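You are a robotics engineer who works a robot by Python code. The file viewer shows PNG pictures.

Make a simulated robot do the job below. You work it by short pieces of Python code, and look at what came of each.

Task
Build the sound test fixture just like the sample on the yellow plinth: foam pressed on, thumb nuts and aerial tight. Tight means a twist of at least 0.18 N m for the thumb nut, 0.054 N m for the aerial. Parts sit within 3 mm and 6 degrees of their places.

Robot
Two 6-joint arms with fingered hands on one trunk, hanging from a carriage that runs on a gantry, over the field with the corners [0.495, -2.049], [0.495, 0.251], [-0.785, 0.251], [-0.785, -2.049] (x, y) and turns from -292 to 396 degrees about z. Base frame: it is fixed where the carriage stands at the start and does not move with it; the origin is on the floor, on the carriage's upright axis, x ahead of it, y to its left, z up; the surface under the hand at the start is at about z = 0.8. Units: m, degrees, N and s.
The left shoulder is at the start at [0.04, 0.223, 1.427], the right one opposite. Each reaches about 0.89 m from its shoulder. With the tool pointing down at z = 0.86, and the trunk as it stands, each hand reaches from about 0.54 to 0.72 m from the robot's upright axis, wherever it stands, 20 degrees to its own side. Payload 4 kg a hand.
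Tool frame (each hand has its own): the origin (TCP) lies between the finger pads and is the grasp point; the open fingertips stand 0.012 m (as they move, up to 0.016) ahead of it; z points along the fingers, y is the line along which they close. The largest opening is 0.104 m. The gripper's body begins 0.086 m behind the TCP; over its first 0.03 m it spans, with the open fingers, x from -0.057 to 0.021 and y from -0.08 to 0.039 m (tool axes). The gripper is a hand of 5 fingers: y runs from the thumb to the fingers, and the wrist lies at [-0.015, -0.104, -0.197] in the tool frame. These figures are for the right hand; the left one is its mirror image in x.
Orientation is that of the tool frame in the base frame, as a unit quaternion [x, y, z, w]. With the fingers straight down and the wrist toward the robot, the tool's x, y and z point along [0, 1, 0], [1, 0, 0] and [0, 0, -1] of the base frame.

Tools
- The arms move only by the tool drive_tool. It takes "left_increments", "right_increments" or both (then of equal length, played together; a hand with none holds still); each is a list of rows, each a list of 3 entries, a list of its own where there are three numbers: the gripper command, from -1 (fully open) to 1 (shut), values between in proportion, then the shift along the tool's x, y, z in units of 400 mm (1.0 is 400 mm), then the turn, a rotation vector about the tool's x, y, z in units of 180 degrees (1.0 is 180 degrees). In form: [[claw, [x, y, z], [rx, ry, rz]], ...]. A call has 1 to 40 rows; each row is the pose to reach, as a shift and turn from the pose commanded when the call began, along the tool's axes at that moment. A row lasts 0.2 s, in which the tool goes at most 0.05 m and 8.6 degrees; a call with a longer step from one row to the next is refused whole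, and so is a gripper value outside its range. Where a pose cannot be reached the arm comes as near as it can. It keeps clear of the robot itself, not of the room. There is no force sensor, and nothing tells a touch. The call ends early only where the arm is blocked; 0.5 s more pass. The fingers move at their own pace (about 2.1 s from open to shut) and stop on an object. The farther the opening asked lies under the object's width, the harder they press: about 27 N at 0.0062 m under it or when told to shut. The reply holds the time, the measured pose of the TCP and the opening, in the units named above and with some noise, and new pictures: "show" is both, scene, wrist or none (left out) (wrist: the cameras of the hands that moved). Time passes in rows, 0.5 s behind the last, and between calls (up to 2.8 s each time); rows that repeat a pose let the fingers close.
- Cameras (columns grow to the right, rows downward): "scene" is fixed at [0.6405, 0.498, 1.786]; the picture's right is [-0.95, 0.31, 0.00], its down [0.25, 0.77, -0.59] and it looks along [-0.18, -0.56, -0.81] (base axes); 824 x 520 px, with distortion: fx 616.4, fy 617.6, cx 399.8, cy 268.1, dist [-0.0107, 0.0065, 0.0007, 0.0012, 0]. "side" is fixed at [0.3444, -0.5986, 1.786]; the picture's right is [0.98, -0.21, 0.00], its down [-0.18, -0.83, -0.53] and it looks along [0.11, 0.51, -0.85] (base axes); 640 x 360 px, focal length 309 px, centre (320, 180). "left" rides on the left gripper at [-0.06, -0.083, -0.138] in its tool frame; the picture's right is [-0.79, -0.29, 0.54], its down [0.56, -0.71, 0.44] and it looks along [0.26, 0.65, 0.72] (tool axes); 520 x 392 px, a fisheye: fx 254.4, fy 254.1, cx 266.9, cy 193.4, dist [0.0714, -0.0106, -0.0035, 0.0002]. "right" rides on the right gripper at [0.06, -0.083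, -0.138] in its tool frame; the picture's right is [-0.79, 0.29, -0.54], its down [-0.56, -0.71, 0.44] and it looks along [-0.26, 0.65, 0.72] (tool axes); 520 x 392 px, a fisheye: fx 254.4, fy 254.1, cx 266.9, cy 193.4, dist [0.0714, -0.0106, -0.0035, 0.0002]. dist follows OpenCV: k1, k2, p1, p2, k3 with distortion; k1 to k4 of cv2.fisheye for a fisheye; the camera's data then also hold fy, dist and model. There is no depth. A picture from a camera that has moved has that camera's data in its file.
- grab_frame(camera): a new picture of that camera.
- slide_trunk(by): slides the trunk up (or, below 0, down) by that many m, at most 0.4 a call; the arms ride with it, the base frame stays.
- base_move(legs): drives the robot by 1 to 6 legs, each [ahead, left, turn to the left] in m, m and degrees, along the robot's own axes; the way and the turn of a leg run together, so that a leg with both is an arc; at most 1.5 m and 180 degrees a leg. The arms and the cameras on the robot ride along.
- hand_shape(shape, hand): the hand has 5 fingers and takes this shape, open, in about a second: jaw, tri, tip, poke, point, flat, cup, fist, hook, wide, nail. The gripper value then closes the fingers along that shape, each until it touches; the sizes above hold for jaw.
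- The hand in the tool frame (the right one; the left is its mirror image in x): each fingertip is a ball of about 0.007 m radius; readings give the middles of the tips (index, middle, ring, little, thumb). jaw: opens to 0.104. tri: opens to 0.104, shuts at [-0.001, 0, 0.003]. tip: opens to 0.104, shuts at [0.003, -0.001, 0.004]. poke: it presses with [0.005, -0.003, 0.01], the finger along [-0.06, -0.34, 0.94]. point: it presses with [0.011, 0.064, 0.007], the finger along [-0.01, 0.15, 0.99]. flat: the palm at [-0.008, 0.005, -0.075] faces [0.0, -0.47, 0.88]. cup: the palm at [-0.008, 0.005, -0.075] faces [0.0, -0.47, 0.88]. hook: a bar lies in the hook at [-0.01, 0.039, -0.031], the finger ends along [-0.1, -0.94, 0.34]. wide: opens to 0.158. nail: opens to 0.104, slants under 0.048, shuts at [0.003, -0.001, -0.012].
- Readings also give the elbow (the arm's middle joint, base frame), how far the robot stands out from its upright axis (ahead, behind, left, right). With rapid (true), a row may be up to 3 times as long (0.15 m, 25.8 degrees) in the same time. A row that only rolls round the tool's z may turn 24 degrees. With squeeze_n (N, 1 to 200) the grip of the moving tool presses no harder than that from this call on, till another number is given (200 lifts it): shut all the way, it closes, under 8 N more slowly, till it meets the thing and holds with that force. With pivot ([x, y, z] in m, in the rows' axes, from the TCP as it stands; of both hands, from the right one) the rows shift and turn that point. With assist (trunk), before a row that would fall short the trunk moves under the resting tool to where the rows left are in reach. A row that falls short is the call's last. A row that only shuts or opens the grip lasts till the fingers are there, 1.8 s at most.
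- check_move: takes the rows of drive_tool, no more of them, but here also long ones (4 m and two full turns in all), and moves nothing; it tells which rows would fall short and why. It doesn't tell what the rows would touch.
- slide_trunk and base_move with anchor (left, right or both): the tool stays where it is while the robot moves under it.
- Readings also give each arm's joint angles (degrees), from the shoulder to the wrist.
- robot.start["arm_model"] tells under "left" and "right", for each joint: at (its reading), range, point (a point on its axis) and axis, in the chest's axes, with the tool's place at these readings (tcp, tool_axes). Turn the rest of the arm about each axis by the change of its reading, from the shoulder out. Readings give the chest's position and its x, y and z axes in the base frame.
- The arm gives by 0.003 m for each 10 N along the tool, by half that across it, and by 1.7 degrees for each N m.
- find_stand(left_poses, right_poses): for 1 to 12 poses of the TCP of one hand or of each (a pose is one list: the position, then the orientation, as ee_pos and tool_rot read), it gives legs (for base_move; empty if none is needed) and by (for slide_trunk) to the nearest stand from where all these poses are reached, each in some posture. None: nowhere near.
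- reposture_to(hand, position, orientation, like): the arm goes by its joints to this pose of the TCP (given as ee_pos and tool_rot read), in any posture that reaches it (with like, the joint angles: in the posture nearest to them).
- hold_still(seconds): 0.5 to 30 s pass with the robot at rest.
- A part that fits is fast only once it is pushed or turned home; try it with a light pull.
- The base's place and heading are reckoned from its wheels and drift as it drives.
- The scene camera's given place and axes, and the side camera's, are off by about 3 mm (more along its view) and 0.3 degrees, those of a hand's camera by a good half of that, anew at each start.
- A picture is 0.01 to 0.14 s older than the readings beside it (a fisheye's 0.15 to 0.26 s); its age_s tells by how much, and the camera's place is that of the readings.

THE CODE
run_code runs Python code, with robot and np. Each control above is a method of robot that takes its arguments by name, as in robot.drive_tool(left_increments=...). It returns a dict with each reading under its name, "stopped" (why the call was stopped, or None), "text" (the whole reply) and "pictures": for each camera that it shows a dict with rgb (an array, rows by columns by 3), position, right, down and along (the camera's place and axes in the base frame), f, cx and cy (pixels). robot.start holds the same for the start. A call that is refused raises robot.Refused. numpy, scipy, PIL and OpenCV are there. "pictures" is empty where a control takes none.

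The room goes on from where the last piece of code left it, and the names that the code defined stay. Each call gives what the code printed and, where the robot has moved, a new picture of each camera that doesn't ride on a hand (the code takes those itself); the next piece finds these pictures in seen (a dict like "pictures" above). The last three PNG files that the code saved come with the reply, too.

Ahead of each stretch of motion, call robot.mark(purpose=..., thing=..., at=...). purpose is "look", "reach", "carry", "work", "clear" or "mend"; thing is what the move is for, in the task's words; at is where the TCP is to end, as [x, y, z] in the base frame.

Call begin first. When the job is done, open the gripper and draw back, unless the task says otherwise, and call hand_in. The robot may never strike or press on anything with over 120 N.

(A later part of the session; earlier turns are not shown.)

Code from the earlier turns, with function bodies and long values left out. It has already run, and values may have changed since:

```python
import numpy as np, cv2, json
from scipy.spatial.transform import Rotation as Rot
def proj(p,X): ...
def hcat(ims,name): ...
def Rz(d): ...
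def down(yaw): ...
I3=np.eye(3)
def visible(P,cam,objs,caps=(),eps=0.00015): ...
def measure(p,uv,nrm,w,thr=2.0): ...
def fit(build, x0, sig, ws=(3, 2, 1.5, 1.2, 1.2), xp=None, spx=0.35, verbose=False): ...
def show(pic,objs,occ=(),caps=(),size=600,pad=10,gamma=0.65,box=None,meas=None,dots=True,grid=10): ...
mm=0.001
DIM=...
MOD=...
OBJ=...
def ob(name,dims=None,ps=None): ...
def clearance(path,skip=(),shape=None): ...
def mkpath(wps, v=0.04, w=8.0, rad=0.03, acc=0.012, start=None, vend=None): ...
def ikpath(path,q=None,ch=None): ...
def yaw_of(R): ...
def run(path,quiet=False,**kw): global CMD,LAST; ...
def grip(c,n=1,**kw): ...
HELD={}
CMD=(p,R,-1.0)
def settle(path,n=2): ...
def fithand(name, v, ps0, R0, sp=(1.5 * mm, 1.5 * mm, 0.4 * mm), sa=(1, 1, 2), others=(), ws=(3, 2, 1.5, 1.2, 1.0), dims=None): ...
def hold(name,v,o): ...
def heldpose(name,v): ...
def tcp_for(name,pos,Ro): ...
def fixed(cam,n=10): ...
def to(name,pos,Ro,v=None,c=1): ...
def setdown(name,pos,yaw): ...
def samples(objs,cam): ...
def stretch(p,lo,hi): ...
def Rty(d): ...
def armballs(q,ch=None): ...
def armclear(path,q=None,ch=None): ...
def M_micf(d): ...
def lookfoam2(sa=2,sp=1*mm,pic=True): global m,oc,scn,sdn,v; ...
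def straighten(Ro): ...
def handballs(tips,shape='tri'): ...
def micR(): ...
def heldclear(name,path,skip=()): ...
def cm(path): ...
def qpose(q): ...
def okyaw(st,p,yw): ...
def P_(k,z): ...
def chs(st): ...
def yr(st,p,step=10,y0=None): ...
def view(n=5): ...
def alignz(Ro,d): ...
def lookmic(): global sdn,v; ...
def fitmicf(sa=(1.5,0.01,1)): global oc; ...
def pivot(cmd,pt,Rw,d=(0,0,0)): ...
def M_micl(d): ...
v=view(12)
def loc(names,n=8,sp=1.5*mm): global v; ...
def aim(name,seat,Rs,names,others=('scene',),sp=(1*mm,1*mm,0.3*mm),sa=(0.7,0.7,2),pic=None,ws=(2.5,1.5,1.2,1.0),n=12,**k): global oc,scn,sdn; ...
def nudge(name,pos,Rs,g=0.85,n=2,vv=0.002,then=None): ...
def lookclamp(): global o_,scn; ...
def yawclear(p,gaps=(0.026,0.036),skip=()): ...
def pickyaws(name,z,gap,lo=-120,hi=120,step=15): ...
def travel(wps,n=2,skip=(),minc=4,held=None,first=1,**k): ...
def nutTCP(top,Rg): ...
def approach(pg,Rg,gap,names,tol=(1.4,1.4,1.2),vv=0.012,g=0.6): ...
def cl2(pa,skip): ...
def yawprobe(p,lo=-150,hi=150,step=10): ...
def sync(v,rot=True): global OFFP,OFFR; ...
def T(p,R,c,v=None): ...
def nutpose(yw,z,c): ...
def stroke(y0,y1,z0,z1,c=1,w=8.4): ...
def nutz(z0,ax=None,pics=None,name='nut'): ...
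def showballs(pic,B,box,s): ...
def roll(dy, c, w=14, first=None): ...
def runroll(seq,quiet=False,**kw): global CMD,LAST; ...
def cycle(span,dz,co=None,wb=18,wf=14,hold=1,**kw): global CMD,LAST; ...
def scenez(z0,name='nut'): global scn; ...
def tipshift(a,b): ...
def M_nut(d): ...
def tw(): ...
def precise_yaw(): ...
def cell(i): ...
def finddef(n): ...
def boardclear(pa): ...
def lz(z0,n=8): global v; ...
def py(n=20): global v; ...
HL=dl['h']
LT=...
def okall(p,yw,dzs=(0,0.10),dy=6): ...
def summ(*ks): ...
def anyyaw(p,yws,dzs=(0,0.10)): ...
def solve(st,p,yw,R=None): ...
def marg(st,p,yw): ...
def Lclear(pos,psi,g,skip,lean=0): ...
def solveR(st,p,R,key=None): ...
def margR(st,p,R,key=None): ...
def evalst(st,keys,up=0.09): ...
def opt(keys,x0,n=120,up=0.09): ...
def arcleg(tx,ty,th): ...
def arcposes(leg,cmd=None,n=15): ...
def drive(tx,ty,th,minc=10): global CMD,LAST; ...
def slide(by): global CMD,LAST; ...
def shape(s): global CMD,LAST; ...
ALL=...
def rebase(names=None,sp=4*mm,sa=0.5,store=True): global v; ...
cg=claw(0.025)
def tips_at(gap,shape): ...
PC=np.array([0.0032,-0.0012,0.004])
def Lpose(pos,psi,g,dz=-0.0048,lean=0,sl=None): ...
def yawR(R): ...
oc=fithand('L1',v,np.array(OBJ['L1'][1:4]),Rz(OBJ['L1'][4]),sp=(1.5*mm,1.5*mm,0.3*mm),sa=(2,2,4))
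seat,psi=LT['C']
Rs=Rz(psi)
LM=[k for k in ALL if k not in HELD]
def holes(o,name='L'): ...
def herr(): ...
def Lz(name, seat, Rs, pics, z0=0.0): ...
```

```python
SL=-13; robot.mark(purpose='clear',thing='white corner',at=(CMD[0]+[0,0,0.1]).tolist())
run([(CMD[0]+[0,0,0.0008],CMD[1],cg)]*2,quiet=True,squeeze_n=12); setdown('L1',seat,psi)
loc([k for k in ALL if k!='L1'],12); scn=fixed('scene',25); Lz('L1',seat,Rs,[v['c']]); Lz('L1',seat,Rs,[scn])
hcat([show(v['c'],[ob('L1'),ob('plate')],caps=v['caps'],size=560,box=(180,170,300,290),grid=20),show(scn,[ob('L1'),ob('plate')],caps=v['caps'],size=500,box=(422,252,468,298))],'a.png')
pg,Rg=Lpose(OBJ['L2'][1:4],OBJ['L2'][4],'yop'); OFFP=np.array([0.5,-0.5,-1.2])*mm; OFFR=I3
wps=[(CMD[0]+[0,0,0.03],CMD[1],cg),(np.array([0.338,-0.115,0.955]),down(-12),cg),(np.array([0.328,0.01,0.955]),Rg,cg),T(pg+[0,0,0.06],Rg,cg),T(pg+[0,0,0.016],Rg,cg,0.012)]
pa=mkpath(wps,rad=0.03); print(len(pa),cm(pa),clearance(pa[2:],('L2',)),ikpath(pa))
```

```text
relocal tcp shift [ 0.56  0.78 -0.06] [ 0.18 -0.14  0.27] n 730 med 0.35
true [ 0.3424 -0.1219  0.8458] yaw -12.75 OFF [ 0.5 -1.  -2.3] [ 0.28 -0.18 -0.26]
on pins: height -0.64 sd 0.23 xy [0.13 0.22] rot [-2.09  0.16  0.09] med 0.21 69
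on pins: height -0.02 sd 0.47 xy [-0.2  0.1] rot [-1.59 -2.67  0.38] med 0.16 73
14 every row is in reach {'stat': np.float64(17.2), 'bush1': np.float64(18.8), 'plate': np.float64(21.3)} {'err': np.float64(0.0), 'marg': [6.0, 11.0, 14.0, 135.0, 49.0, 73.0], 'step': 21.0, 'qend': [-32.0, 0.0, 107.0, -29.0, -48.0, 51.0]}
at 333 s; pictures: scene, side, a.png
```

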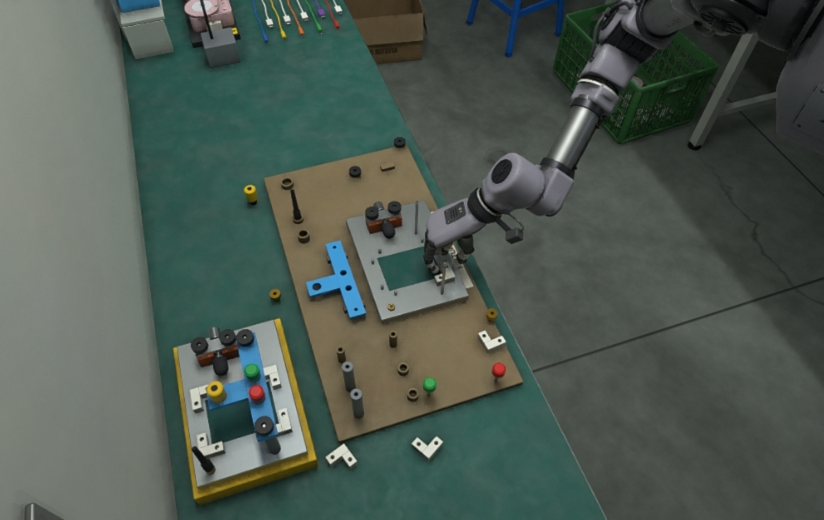

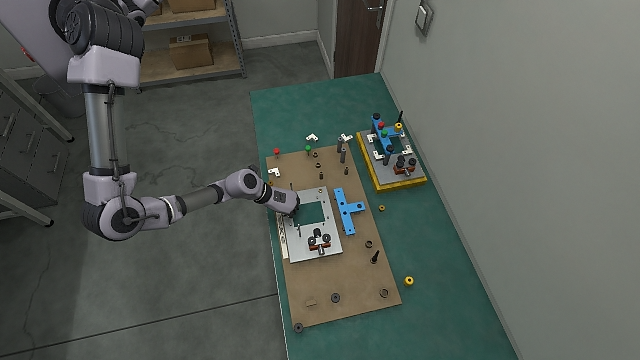

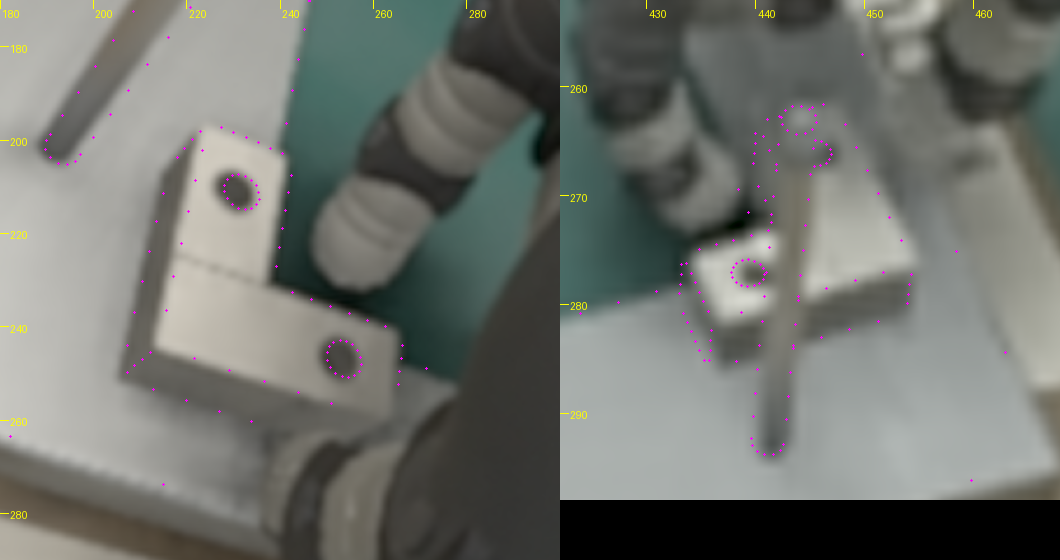

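```python
o_=fithand('L1',v,seat,Rs,sp=(1.5*mm,1.5*mm,0.1*mm),sa=(.01,.01,2),others=(scn,)); OBJ['L1']=['L',*o_[2],yawR(o_[1])]
robot.mark(purpose='reach',thing='white corner',at=pg.tolist())
travel(wps,rad=0.03,skip=('L2',),first=2)
def hoverfit(name,names=None,sa=2):
    global oc
    loc([k for k in (names or ALL) if k!=name],10)
    oc=fithand(name,v,np.array(OBJ[name][1:4]),Rz(OBJ[name][4]),sp=(1.5*mm,1.5*mm,0.2*mm),sa=(.01,.01,sa)); OBJ[name][1:5]=[*oc[2],yawR(oc[1])]
    return show(v['c'],[ob(k) for k in ALL if k not in HELD],caps=v['caps'],size=700,box=(100,80,400,360),grid=50)
hoverfit('L2').save('a.png'); print((v['p']-pg)*1e3)
```

```text
L1 shift [-0.7   0.67  0.12] rot [-0.   -0.    0.99] n 156 med 0.24 sd [0.09 0.1  0.09] [0.01 0.01 0.22]
rows 16 every row is in reach hand {'stat': 17.2, 'bush1': 18.8, 'plate': 21.3} held None arm 91 step 21.0 q [-32.0, 0.0, 107.0, -29.0, -48.0, 51.0]
t 336.2 pos [0.3247 0.0287 0.844 ] yaw -6.3 | off mm [-0.2 -2.   0.8] deg [0.26 0.23 0.07] gap 27.0 tips [[7.3, 18.5, 3.2], [-9.8, -4.8, -48.0], [0.2, -20.2, 2.7]] 
relocal tcp shift [ 1.07  0.23 -0.75] [ 0.42 -0.13  0.29] n 637 med 0.34
true [0.3249 0.0308 0.8461] yaw -6.68 OFF [ 1.4 -0.8 -3. ] [ 0.07 -0.57  0.29]
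L2 shift [ 0.76  0.15 -0.05] rot [-0.   -0.   -0.57] n 86 med 0.29 sd [0.1  0.1  0.18] [0.01 0.01 0.22]
[-0.9469  0.3084 17.7633]
at 336 s; pictures: scene, side, a.png
```

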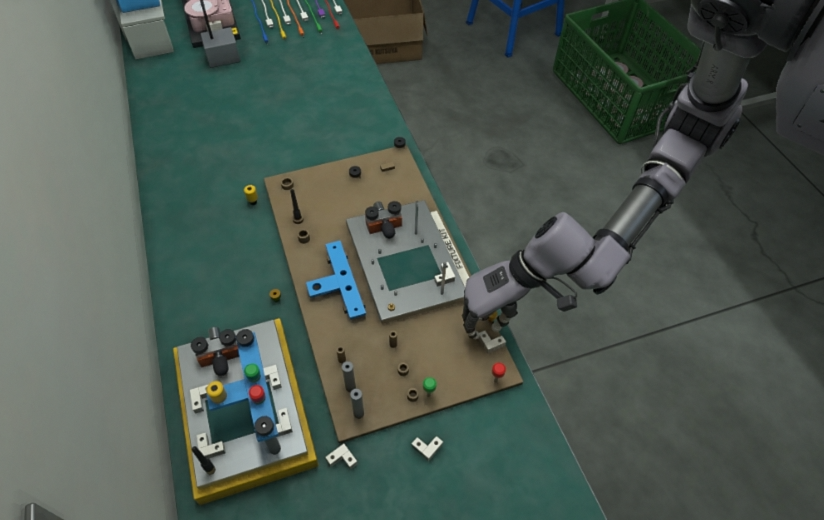

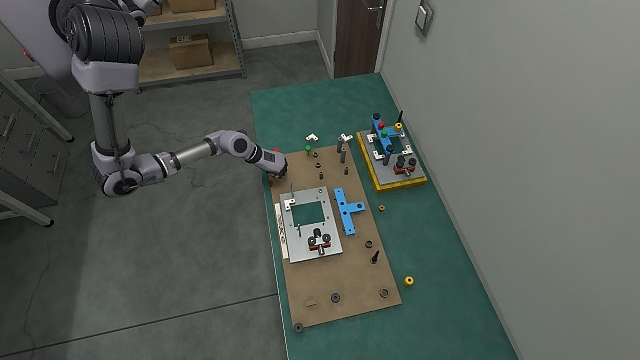

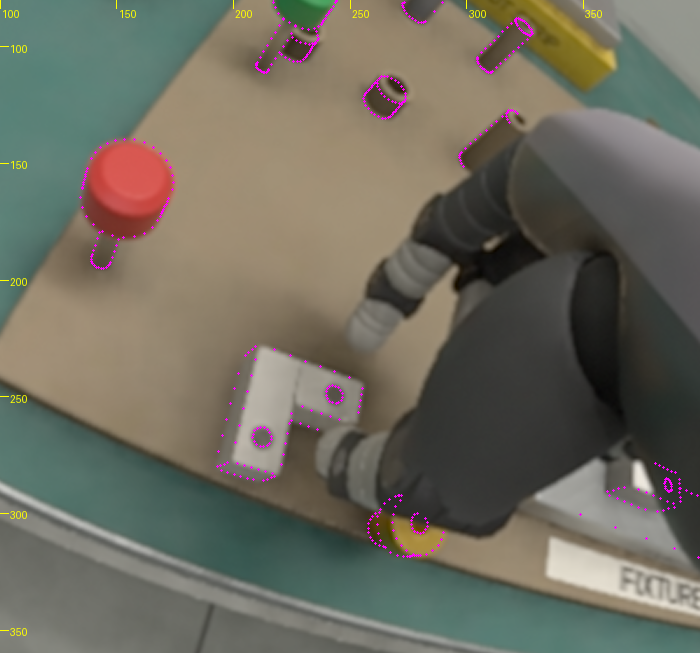

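```python
def pickL(name,g,lean=0):
    global oc
    pg,Rg=Lpose(OBJ[name][1:4],OBJ[name][4],g,lean=lean,dz=-0.0052)
    approach(pg,Rg,0.025,ALL,vv=0.006,tol=(1.6,1.6,1.5))
    grip(1,n=3,squeeze_n=12); loc([k for k in ALL if k!=name],12)
    oc=fithand(name,v,np.array(OBJ[name][1:4]),Rz(OBJ[name][4]),sp=(2*mm,2*mm,0.3*mm),sa=(2,2,5),ws=(5,3,2,1.5,1.2,1)); hold(name,v,oc)
    return show(v['c'],[oc],caps=v['caps'],size=500,pad=15,gamma=0.8)
OFFP[2]=-0.0022; OFFR=I3
pickL('L2','yop').save('b.png')
seat,psi=LT['D']; Rs=Rz(psi); OFFP=np.array([0.5,-0.5,-1.5])*mm; OFFR=I3
hv=to('L2',seat+[0,0,0.0115],Rs)
wps=[(CMD[0]+[0,0,0.035],CMD[1],1),(np.array([0.42,-0.025,0.885]),hv[1],1),(hv[0]+[-0.005,0.01,0.025],hv[1],1),hv+(0.008,)]
pa=mkpath(wps,rad=0.03); print(len(pa),cm(pa),clearance(pa[2:]),heldclear('L2',pa[2:]),ikpath(pa))
```

```text
clear {'stat': 1.9, 'L2': 3.2, 'bush1': 18.4}
relocal tcp shift [1.06 0.55 0.95] [ 0.44 -0.11  0.23] n 673 med 0.34
true [0.3257 0.0307 0.8292] yaw -7.17 OFF [ 2.  -0.8 -3.5] [ 0.11 -0.67  0.2 ]
error [-0.6 -0.   1.3]
t 339.2 pos [0.3262 0.0283 0.8297] yaw -6.9 | off mm [-0.1 -2.3  4. ] deg [0.18 0.31 0.07] gap 10.2 tips [[6.6, 9.6, 4.1], [-10.2, -3.8, -52.5], [-1.5, -12.7, 2.0]] 
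relocal tcp shift [1.16 0.16 1.2 ] [ 0.5  -0.11  0.28] n 587 med 0.32
true [0.3257 0.0302 0.8294] yaw -7.15 OFF [ 2.  -0.3 -3.6] [ 0.17 -0.75  0.19]
L2 shift [-1.18 -1.02 -0.01] rot [-0.65 -3.82  0.67] n 37 med 0.30 sd [0.21 0.19 0.29] [0.74 1.24 0.56]
 in hand [31.52 -0.99  0.1 ] axis [-0.002  -0.0802 -0.9968]
13 every row is in reach {'plate': np.float64(8.0), 'bridge': np.float64(28.2), 'stat': np.float64(28.9)} {'plate': 4.9, 'stat': 26.8, 'bush1': 33.9} {'err': np.float64(0.0), 'marg': [34.0, 11.0, 33.0, 134.0, 51.0, 108.0], 'step': 7.0, 'qend': [-24.0, 36.0, 95.0, 4.0, -51.0, 62.0]}
at 339 s; pictures: scene, side, b.png
```

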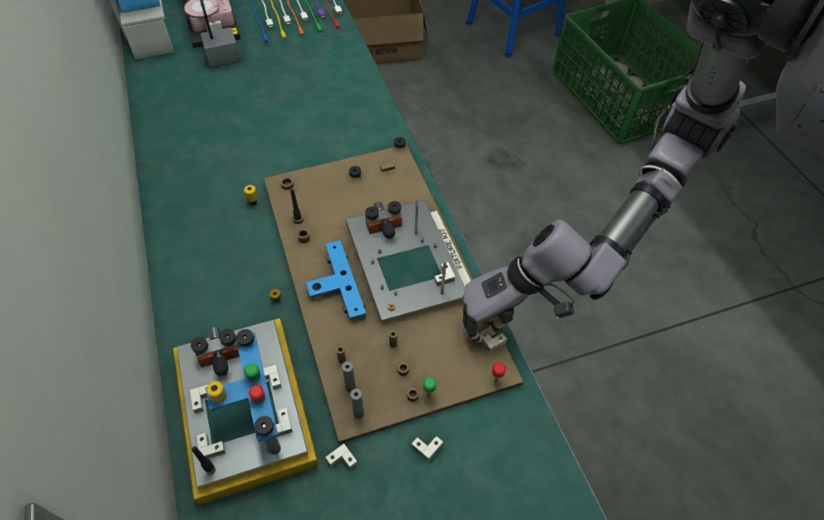

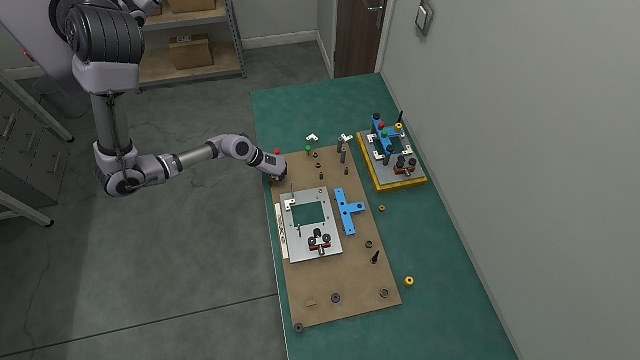

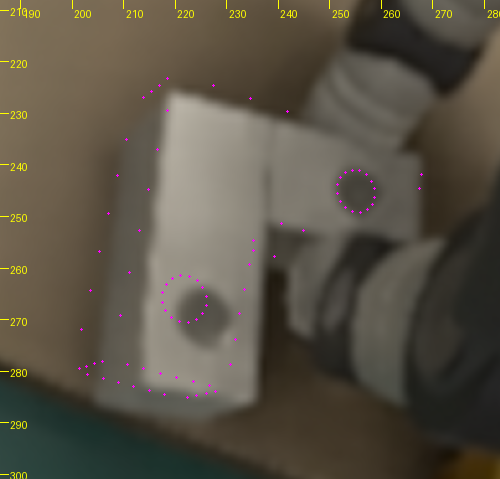

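```python
import io,contextlib
def refit(name,p0,R0,angs=(-10,-5,0,5,10),sa=(2,2,4),sp=(1.5*mm,1.5*mm,0.3*mm),others=()):
    global oc
    c=v['p']+v['R']@PC; best=None; HELD.pop(name,None)
    for a in angs:
        Q=Rz(a)
        with contextlib.redirect_stdout(io.StringIO()): o=fithand(name,v,c+Q@(p0-c),Q@R0,sp=sp,sa=sa,others=others,ws=(3,2,1.5,1.2,1))
        P,Tn=samples([o],v['c']['position']); k=visible(P,v['c']['position'],[o],v['caps']); uv=proj(v['c'],P[k]); tg=proj(v['c'],P[k]+1e-4*Tn[k])-uv; tg/=np.linalg.norm(tg,axis=1)[:,None]
        off,wt=measure(v['c'],uv,np.c_[-tg[:,1],tg[:,0]],1.0); s=float((wt*np.exp(-(off/0.5)**2)).sum())
        if best is None or s>best[0]: best=(s,o,a)
    oc=best[1]; print('best start',best[2],'score %.1f'%best[0],'turned %.1f'%((yawR(oc[1])-yawR(R0)+180)%360-180)); hold(name,v,oc)
refit('L2',np.array(OBJ['L2'][1:4]),Rz(OBJ['L2'][4]))
show(v['c'],[oc],caps=v['caps'],size=500,pad=15,gamma=0.8).save('a.png')
```

```text
best start 5 score 42.8 turned 5.7
 in hand [31.67 -3.91  0.17] axis [ 0.0383  0.0137 -0.9992]
at 339 s; pictures: a.png
```

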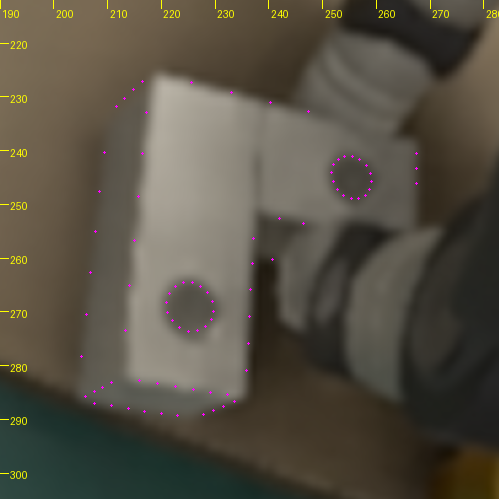

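```python
robot.mark(purpose='carry',thing='white corner',at=tcp_for('L2',seat,Rs)[0].tolist())
Rs0=Rz(psi+2); hv=to('L2',seat+[0,0,0.0115],Rs); hv=pivot(hv,hv[0],Rz(2))
wps=[(CMD[0]+[0,0,0.035],CMD[1],1),(np.array([0.42,-0.025,0.885]),hv[1],1),(hv[0]+[-0.005,0.01,0.025],hv[1],1),hv+(0.008,)]
travel(wps,rad=0.03,held='L2',first=2,minc=5)
def aimL(name,others=('scene',),multi=True):
    global oc
    if multi:
        loc(ALL,10); refit(name,*heldpose(name,v),angs=(-6,0,6),sa=(1.5,1.5,3),sp=(1*mm,1*mm,0.3*mm))
    aim(name,seat,Rs,ALL,others=others,sa=(1.2,1.2,2),sp=(0.7*mm,0.7*mm,0.3*mm),pic=['plate']); herr()
aimL('L2')
```

```text
rows 15 every row is in reach hand {'plate': 8.6, 'bridge': 27.6, 'stat': 28.9} held {'plate': 4.8, 'stat': 26.7, 'bush1': 32.8} arm 50 step 7.0 q [-26.0, 34.0, 94.0, -5.0, -46.0, 72.0]
t 342.4 pos [ 0.4676 -0.1229  0.8548] yaw -16.5 | off mm [ 0.4 -2.   0.3] deg [-0.    0.2   0.33] gap 10.1 tips [[6.6, 9.6, 4.1], [-10.4, -1.7, -59.4], [-0.5, -12.9, 1.6]] 
relocal tcp shift [ 1.5   0.46 -0.23] [0.   0.02 0.04] n 508 med 0.24
true [ 0.467  -0.122   0.8556] yaw -16.62 OFF [ 1.5  0.1 -1.1] [-0.05 -0.24 -0.23]
best start -6 score 40.7 turned -3.1
 in hand [32.3  -2.48  0.29] axis [ 0.0341  0.0277 -0.999 ]
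relocal tcp shift [ 1.5   0.45 -0.23] [0.   0.02 0.04] n 506 med 0.23
true [ 0.467  -0.122   0.8556] yaw -16.62 OFF [ 1.5  0.1 -1.1] [-0.05 -0.24 -0.23]
L2 shift [-0.11  0.1   0.17] rot [-0.    0.34  0.08] n 153 med 0.24 sd [0.08 0.11 0.2 ] [0.39 0.42 0.23]
 in hand [32.37 -2.6   0.12] axis [ 0.0358  0.0333 -0.9988]
 part - seat mm [-0.74 -0.03 11.15] rot [ 0.5   1.28 -0.84]
  hole errors [[-1.17, 0.49, 11.7], [-1.47, 0.21, 11.08]]
at 342 s; pictures: scene, side, a.png
```

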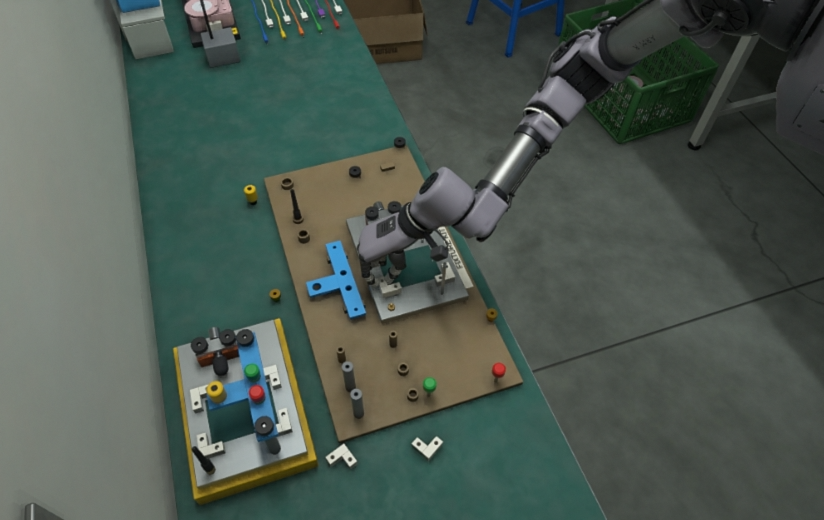

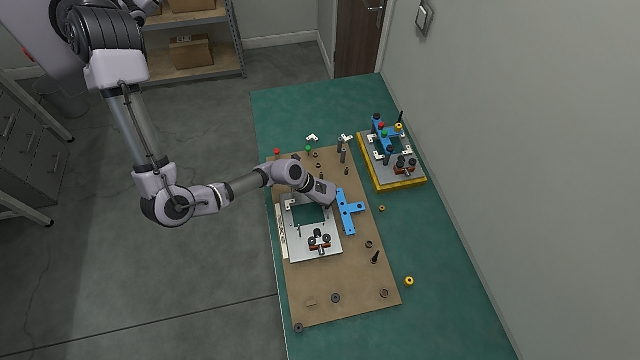

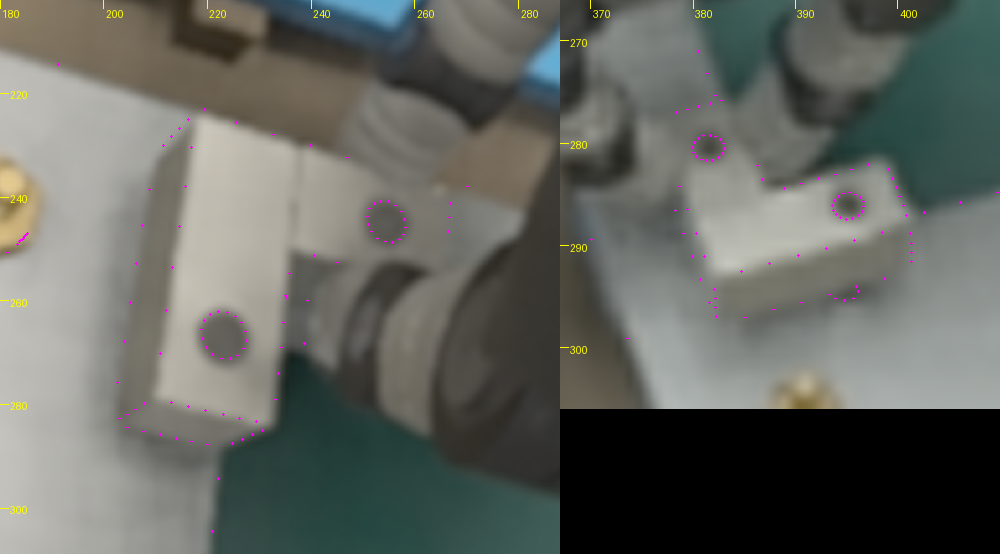

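```python
nudge('L2',seat+[0,0,0.0092],Rs,g=0.8,n=2,then=[0,0,-0.0062])
aim('L2',seat,Rs,ALL,others=('scene',),sa=(2.5,2.5,2),sp=(0.7*mm,0.7*mm,0.6*mm),pic=['plate']); herr()
```

```text
t 343.9 pos [ 0.469  -0.1226  0.846 ] yaw -16.0 | off mm [ 0.8 -1.6 -0.5] deg [0.1  0.47 0.04] gap 10.2 tips [[6.3, 9.1, 2.8], [-10.4, -1.7, -59.4], [-0.5, -12.9, 1.6]] 
relocal tcp shift [0.63 1.31 0.82] [ 0.02 -0.07  0.03] n 497 med 0.25
true [ 0.4677 -0.1216  0.8475] yaw -16.10 OFF [ 1.9 -0.3 -1. ] [-0.15 -0.59  0.1 ]
L2 shift [-0.3  -0.16 -1.1 ] rot [-2.63 -0.01  0.25] n 159 med 0.17 sd [0.08 0.11 0.25] [0.39 0.46 0.21]
 in hand [32.1  -2.88  1.2 ] axis [ 0.0797  0.0203 -0.9966]
 part - seat mm [-0.71  0.21  1.83] rot [-2.53  0.33 -0.08]
  hole errors [[-0.8, -0.39, 2.33], [-0.83, -0.41, 3.09]]
at 344 s; pictures: scene, side, a.png
```

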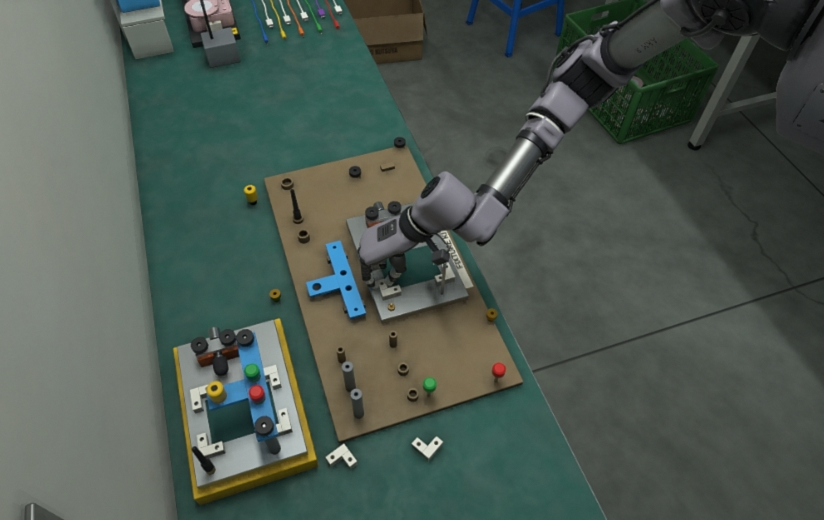

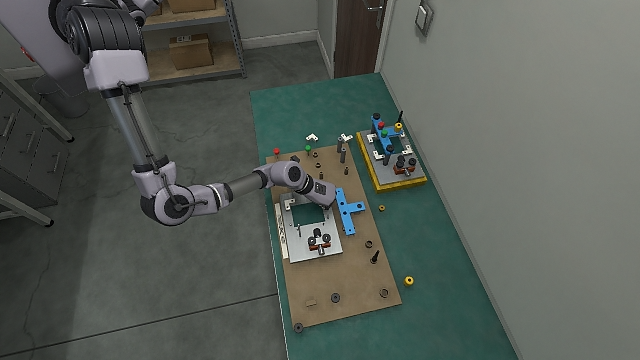

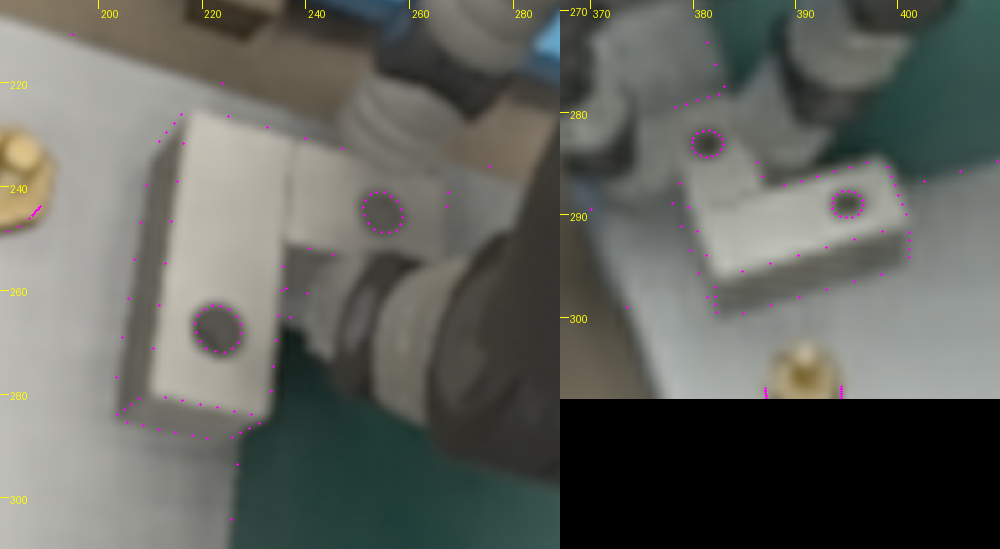

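```python
def finishL(name,dz):
    run(settle(mkpath([(CMD[0]+[0,0,-dz],CMD[1],1)],v=0.002),1))
    robot.mark(purpose='clear',thing='white corner',at=(CMD[0]+[0,0,0.05]).tolist())
    run([(CMD[0]+[0,0,0.0008],CMD[1],cg)]*2,quiet=True); setdown(name,seat,psi)
    global scn,oc
    loc([k for k in ALL if k!=name],12); scn=fixed('scene',25)
    oc=fithand(name,v,seat,Rs,sp=(1*mm,1*mm,2*mm),sa=(2,2,2),others=(scn,)); herr()
    o_=fithand(name,v,seat,Rs,sp=(1.5*mm,1.5*mm,0.1*mm),sa=(.01,.01,2),others=(scn,)); OBJ[name]=['L',*o_[2],yawR(o_[1])]
    uv=proj(scn,seat[None]+Rs@[0.015,0.015,0])[0].astype(int)
    hcat([show(v['c'],[ob(name)],caps=v['caps'],size=500,pad=20,grid=20),show(scn,[ob(name),ob('plate')],caps=v['caps'],size=500,box=(uv[0]-22,uv[1]-22,uv[0]+22,uv[1]+22))],'a.png')
finishL('L2',0.0042)
pg,Rg=Lpose(OBJ['L4'][1:4],OBJ['L4'][4],'xop'); OFFP=np.array([0.8,-0.5,-1.5])*mm; OFFR=I3; print(pg,yaw_of(Rg))
wps=[(CMD[0]+[0,0,0.04],CMD[1],cg),(np.array([0.468,-0.04,0.905]),down(10),cg),(np.array([0.465,0.13,0.905]),down(80),cg),T(pg+[0,0,0.055],Rg,cg),T(pg+[0,0,0.016],Rg,cg,0.012)]
pa=mkpath(wps,rad=0.03); print(len(pa),cm(pa),clearance(pa[3:],('L4',)),ikpath(pa))
```

```text
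t 345.2 pos [ 0.4695 -0.1229  0.8435] yaw -15.8 | off mm [ 1.3 -1.9  1.2] deg [0.28 0.03 0.2 ] gap 10.5 tips [[6.3, 9.1, 2.8], [-10.4, -1.7, -59.4], [-1.2, -13.7, 3.0]] 
relocal tcp shift [ 0.27 -0.2   0.44] [ 0.06 -0.09 -0.04] n 466 med 0.24
true [ 0.4686 -0.1218  0.8436] yaw -16.04 OFF [ 0.9 -0.1 -0.5] [-0.25 -0.12  0.02]
L2 shift [-0.76 -0.04  0.25] rot [-0.77 -0.38  0.13] n 175 med 0.21 sd [0.09 0.11 0.25] [0.39 0.4  0.21]
  hole errors [[-0.65, -0.3, 0.17], [-0.6, -0.25, 0.57]]
L2 shift [-0.68 -0.28  0.02] rot [-0.   -0.   -0.21] n 174 med 0.23 sd [0.08 0.09 0.09] [0.01 0.01 0.21]
[0.4736 0.1868 0.8155] 106.92209784594623
23 every row is in reach {'stat': np.float64(16.0), 'green': np.float64(25.3), 'L2': np.float64(36.2)} {'err': np.float64(0.0), 'marg': [37.0, 23.0, 36.0, 113.0, 29.0, 86.0], 'step': 11.0, 'qend': [19.0, 12.0, 67.0, 48.0, -82.0, -86.0]}
at 347 s; pictures: scene, side, a.png
```

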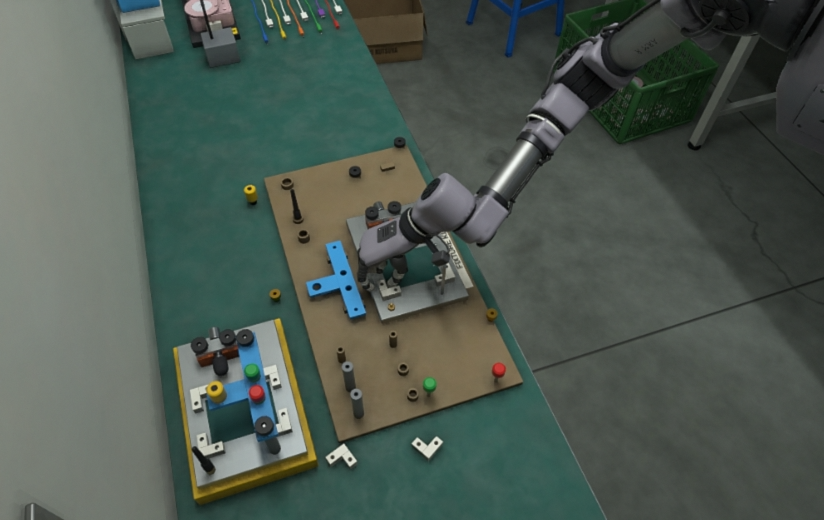

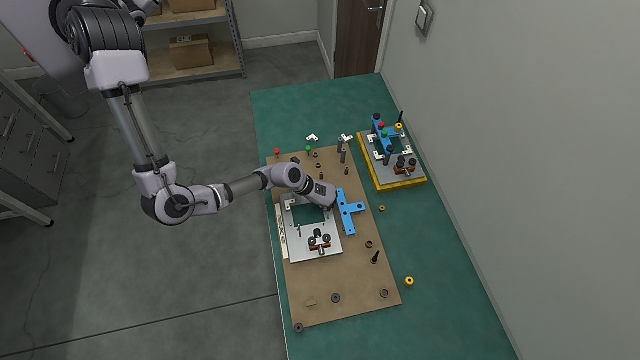

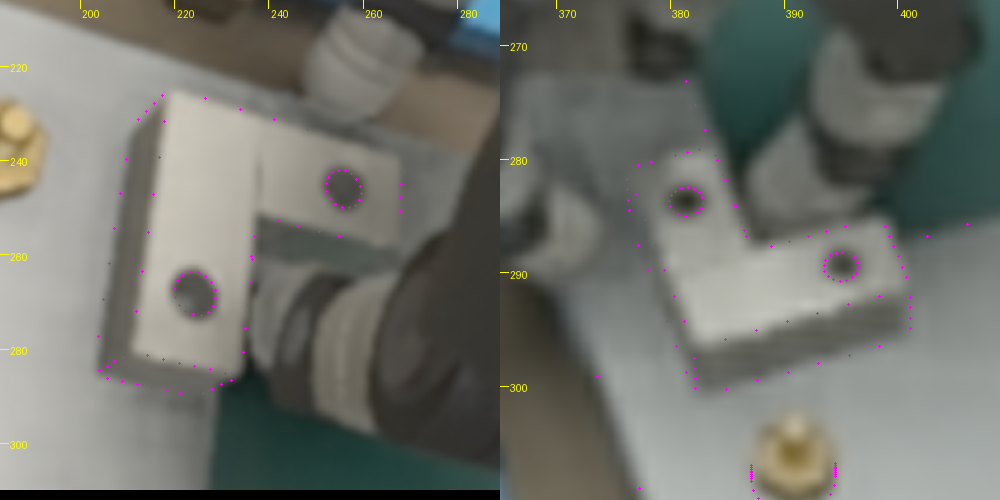

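```python
robot.mark(purpose='reach',thing='white corner',at=pg.tolist())
travel(wps,rad=0.03,skip=('L4',),first=3)
hoverfit('L4').save('a.png'); print((v['p']-pg)*1e3)
```

```text
rows 25 every row is in reach hand {'stat': 16.0, 'green': 25.3, 'L2': 36.2} held None arm 46 step 11.0 q [19.0, 12.0, 67.0, 48.0, -82.0, -86.0]
t 352.0 pos [0.476  0.1857 0.8322] yaw 106.8 | off mm [1.6 0.9 2.2] deg [ 0.29  0.39 -0.13] gap 26.3 tips [[5.9, 18.5, 3.9], [-10.2, -4.4, -48.2], [0.2, -20.0, 2.7]] 
relocal tcp shift [ 1.14 -0.65 -0.43] [ 0.46  0.02 -0.52] n 152 med 0.33
true [0.4733 0.1868 0.8327] yaw 106.10 OFF [ 1.1 -0.5 -2.7] [ 0.06 -0.45  0.82]
L4 shift [ 1.27 -0.49  0.04] rot [ 0.   -0.   -0.77] n 67 med 0.29 sd [0.12 0.12 0.19] [0.01 0.01 0.28]
[-0.3254 -0.0321 17.1992]
at 352 s; pictures: scene, side, a.png
```

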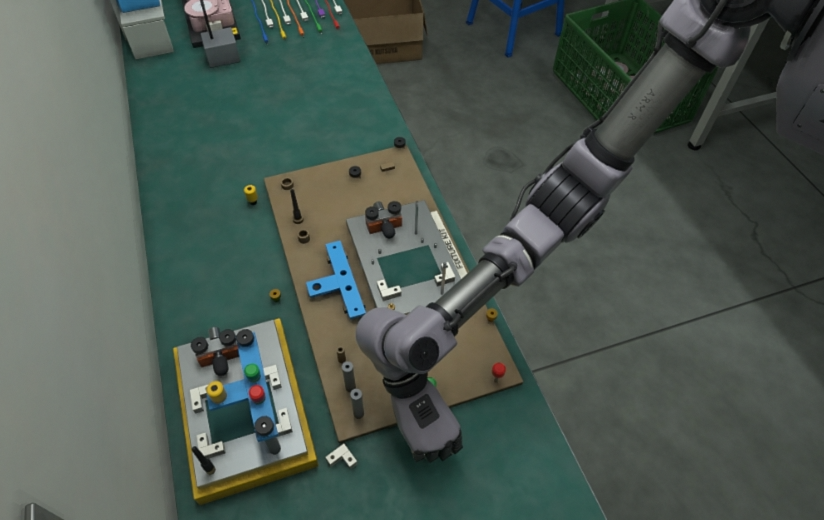

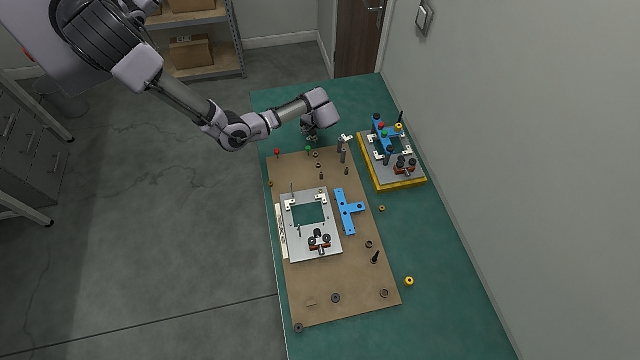

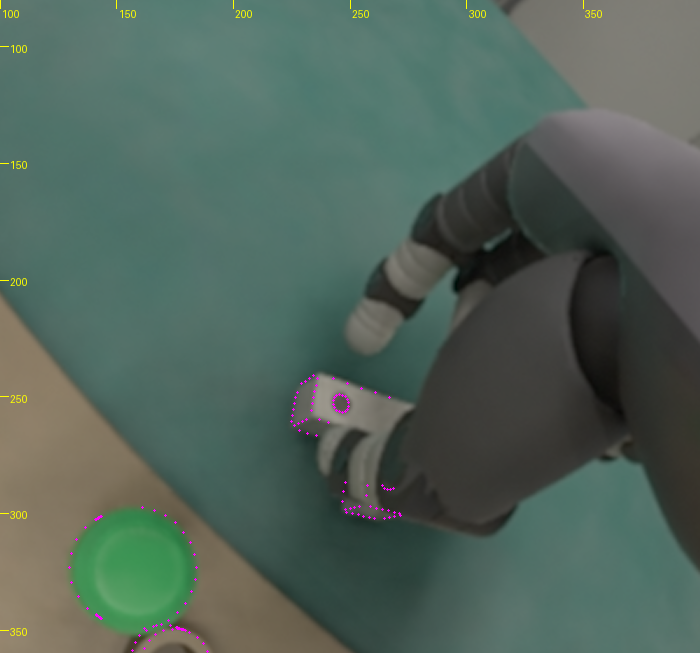

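```python
def pickL(name,g,lean=0):
    global oc
    pg,Rg=Lpose(OBJ[name][1:4],OBJ[name][4],g,lean=lean,dz=-0.0052)
    approach(pg,Rg,0.025,ALL,vv=0.006,tol=(1.6,1.6,1.5))
    grip(1,n=3,squeeze_n=12); loc([k for k in ALL if k!=name],12)
    refit(name,np.array(OBJ[name][1:4]),Rz(OBJ[name][4]),angs=(-4,0,4,8),sa=(1.5,1.5,3))
    return show(v['c'],[oc],caps=v['caps'],size=600,pad=15,gamma=0.8)
OFFP[2]=-0.0024; OFFR=Rz(0.5)
pickL('L4','xop').save('a.png')
```

```text
clear {'stat': 1.1, 'L4': 4.0, 'green': 37.3}
relocal tcp shift [ 1.54 -1.41  0.34] [ 0.41  0.02 -0.49] n 191 med 0.28
true [0.4732 0.1842 0.8149] yaw 106.10 OFF [ 2.5  1.9 -2.2] [-0.01 -0.45  0.55]
error [-1.4 -2.4 -0.2]
relocal tcp shift [ 0.71 -1.03 -0.12] [ 0.49  0.08 -0.54] n 197 med 0.27
true [0.4744 0.1846 0.815 ] yaw 106.04 OFF [ 2.2  3.  -2.1] [ 0.04 -0.43  0.62]
error [-0.2 -2.  -0.2]
t 355.5 pos [0.4754 0.184  0.815 ] yaw 106.7 | off mm [-1.1 -2.   2.1] deg [0.29 0.39 0.03] gap 11.2 tips [[6.4, 10.3, 3.6], [-10.1, -4.0, -53.0], [-1.7, -12.0, 2.0]] 
relocal tcp shift [ 1.15 -0.87  0.09] [ 0.48  0.01 -0.53] n 155 med 0.29
true [0.4747 0.1848 0.8152] yaw 106.01 OFF [ 1.9  2.7 -2.3] [-0.02 -0.41  0.64]
best start 4 score 31.7 turned 7.2
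 in hand [-21.77  16.03  -1.31] axis [ 0.0115  0.0573 -0.9983]
at 356 s; pictures: scene, side, a.png
```

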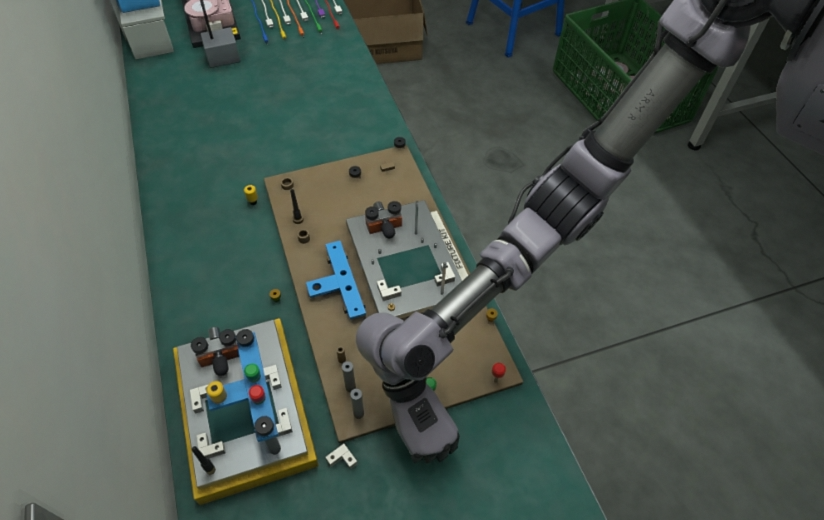

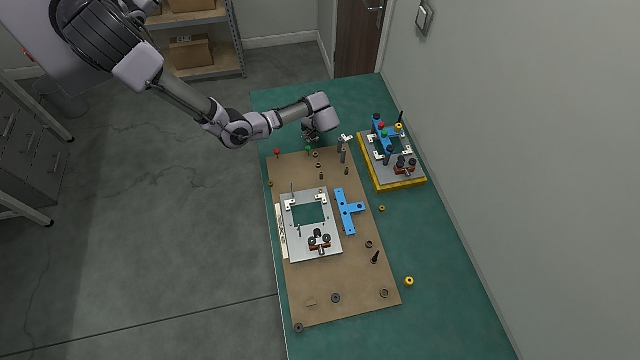

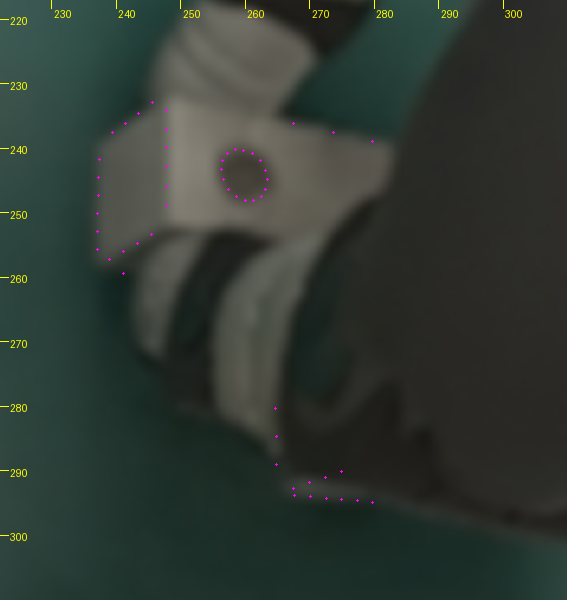

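```python
seat,psi=LT['A']; seat=seat+[-0.0003,0,0]; Rs=Rz(psi); OFFP=np.array([1.2,0,-1.0])*mm; OFFR=I3
HELD['L4']=(HELD['L4'][0],alignz(HELD['L4'][1],np.array([0.015,0.04,-1.])/np.linalg.norm([0.015,0.04,1])))
robot.mark(purpose='carry',thing='white corner',at=tcp_for('L4',seat,Rs)[0].tolist())
hv=to('L4',seat+[0,0,0.012],Rs); hv=pivot(hv,hv[0],Rz(3))
wps=[(CMD[0]+[0,0.002,0.06],CMD[1],1),(np.array([0.475,0.13,0.905]),down(85),1),(np.array([0.472,-0.08,0.90]),down(5),1),(hv[0]+[0,0.008,0.025],hv[1],1),hv+(0.008,)]
travel(wps,rad=0.03,held='L4',first=2,minc=5,w=8.3)
loc(ALL,10); refit('L4',*heldpose('L4',v),angs=(-6,-3,0),sa=(1.5,1.5,3),sp=(1*mm,1*mm,0.3*mm)); aimL('L4',others=('scene','side'),multi=False)
```

```text
rows 25 every row is in reach hand {'plate': 9.2, 'nut1': 22.6, 'bridge': 27.6} held {'plate': 5.7, 'micl': 13.6, 'stat': 27.6} arm 52 step 12.0 q [-32.0, 41.0, 90.0, -6.0, -39.0, 80.0]
t 360.7 pos [ 0.4673 -0.1804  0.8542] yaw -16.7 | off mm [ 0.4 -1.4 -0.7] deg [0.08 0.19 0.58] gap 10.4 tips [[6.4, 10.3, 3.6], [-10.3, -1.7, -58.7], [-0.1, -11.4, 3.3]] 
relocal tcp shift [ 0.68  0.09 -1.88] [-0.19  0.29 -0.08] n 526 med 0.26
true [ 0.4672 -0.18    0.8546] yaw -16.77 OFF [1.  0.1 0.3] [-0.46 -0.18 -0.51]
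best start -3 score 23.1 turned -2.9
 in hand [-21.86  14.96  -1.35] axis [ 0.0294  0.0408 -0.9987]
relocal tcp shift [ 0.68  0.09 -1.88] [-0.19  0.3  -0.08] n 528 med 0.26
true [ 0.4672 -0.18    0.8546] yaw -16.77 OFF [1.  0.1 0.3] [-0.46 -0.18 -0.51]
L4 shift [0.19 0.37 0.23] rot [0.45 0.17 0.81] n 108 med 0.27 sd [0.2  0.17 0.25] [0.49 0.73 0.43]
 in hand [-21.44  15.04  -1.57] axis [ 0.0228  0.0458 -0.9987]
 part - seat mm [ 0.96  1.08 10.74] rot [0.13 0.63 1.44]
  hole errors [[0.12, 0.92, 10.89], [0.63, 0.43, 11.06]]
at 361 s; pictures: scene, side, a.png
```

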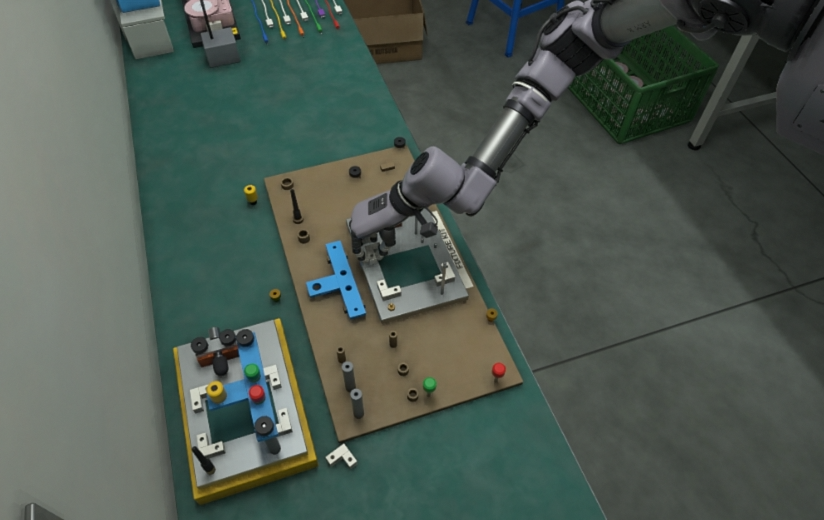

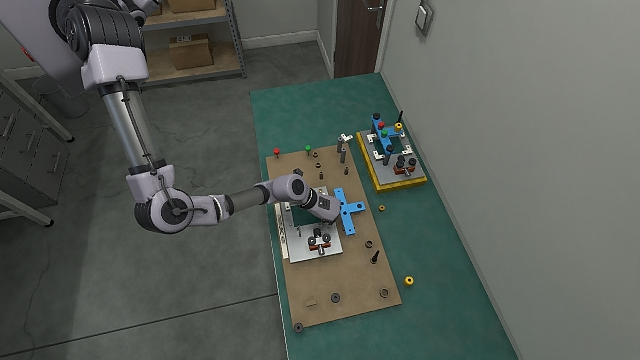

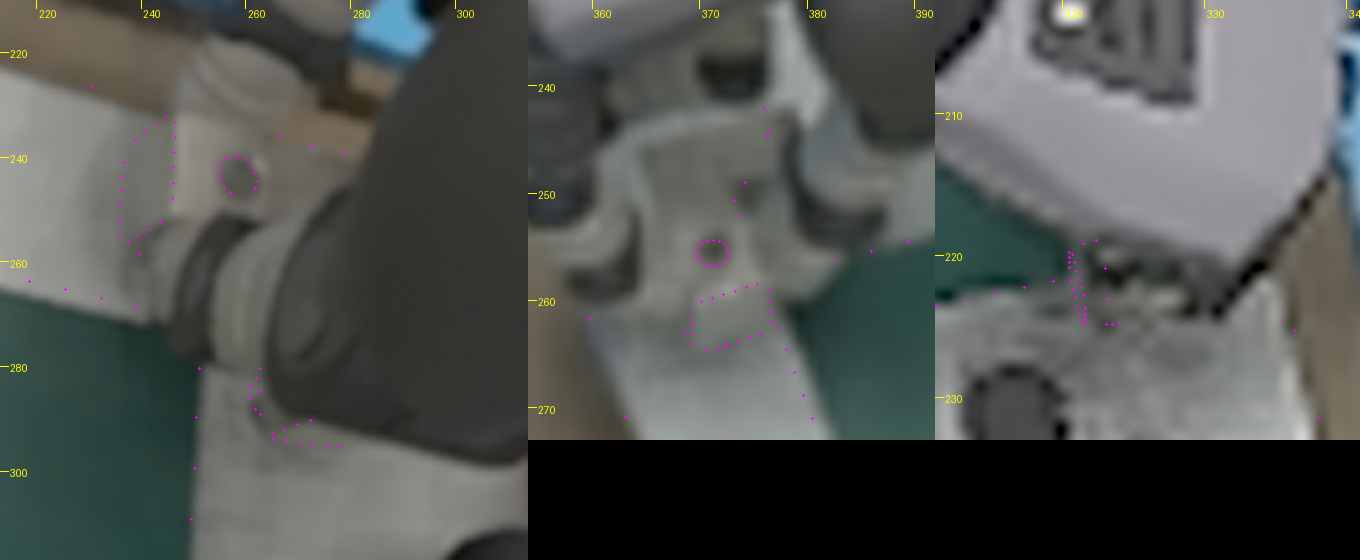

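```python
nudge('L4',seat+[0,0,0.0092],Rs,g=0.7,n=2,then=[0,0,-0.0062])
aim('L4',seat,Rs,ALL,others=('scene',),sa=(2.5,2.5,2),sp=(0.7*mm,0.7*mm,0.6*mm),pic=['plate']); herr()
```

```text
t 362.0 pos [ 0.4667 -0.1819  0.8482] yaw -18.4 | off mm [ 0.  -2.3  1.2] deg [0.11 0.45 0.29] gap 10.3 tips [[6.4, 10.3, 3.6], [-10.3, -1.7, -58.7], [-1.3, -11.7, 2.6]] 
relocal tcp shift [0.81 0.32 0.04] [-0.14  0.23 -0.12] n 521 med 0.25
true [ 0.4663 -0.1807  0.8479] yaw -18.34 OFF [ 1.7  0.2 -0.9] [-0.38 -0.42 -0.37]
L4 shift [-0.71 -0.6   0.82] rot [-4.17  1.44 -1.17] n 86 med 0.29 sd [0.25 0.19 0.39] [0.5  0.91 0.52]
 in hand [-22.22  14.59  -2.43] axis [ 0.0995  0.0474 -0.9939]
 part - seat mm [-1.31 -0.5   4.97] rot [-4.25  1.67 -1.32]
  hole errors [[-1.15, -1.49, 3.2], [-1.58, -0.96, 5.25]]
at 362 s; pictures: scene, side, a.png
```

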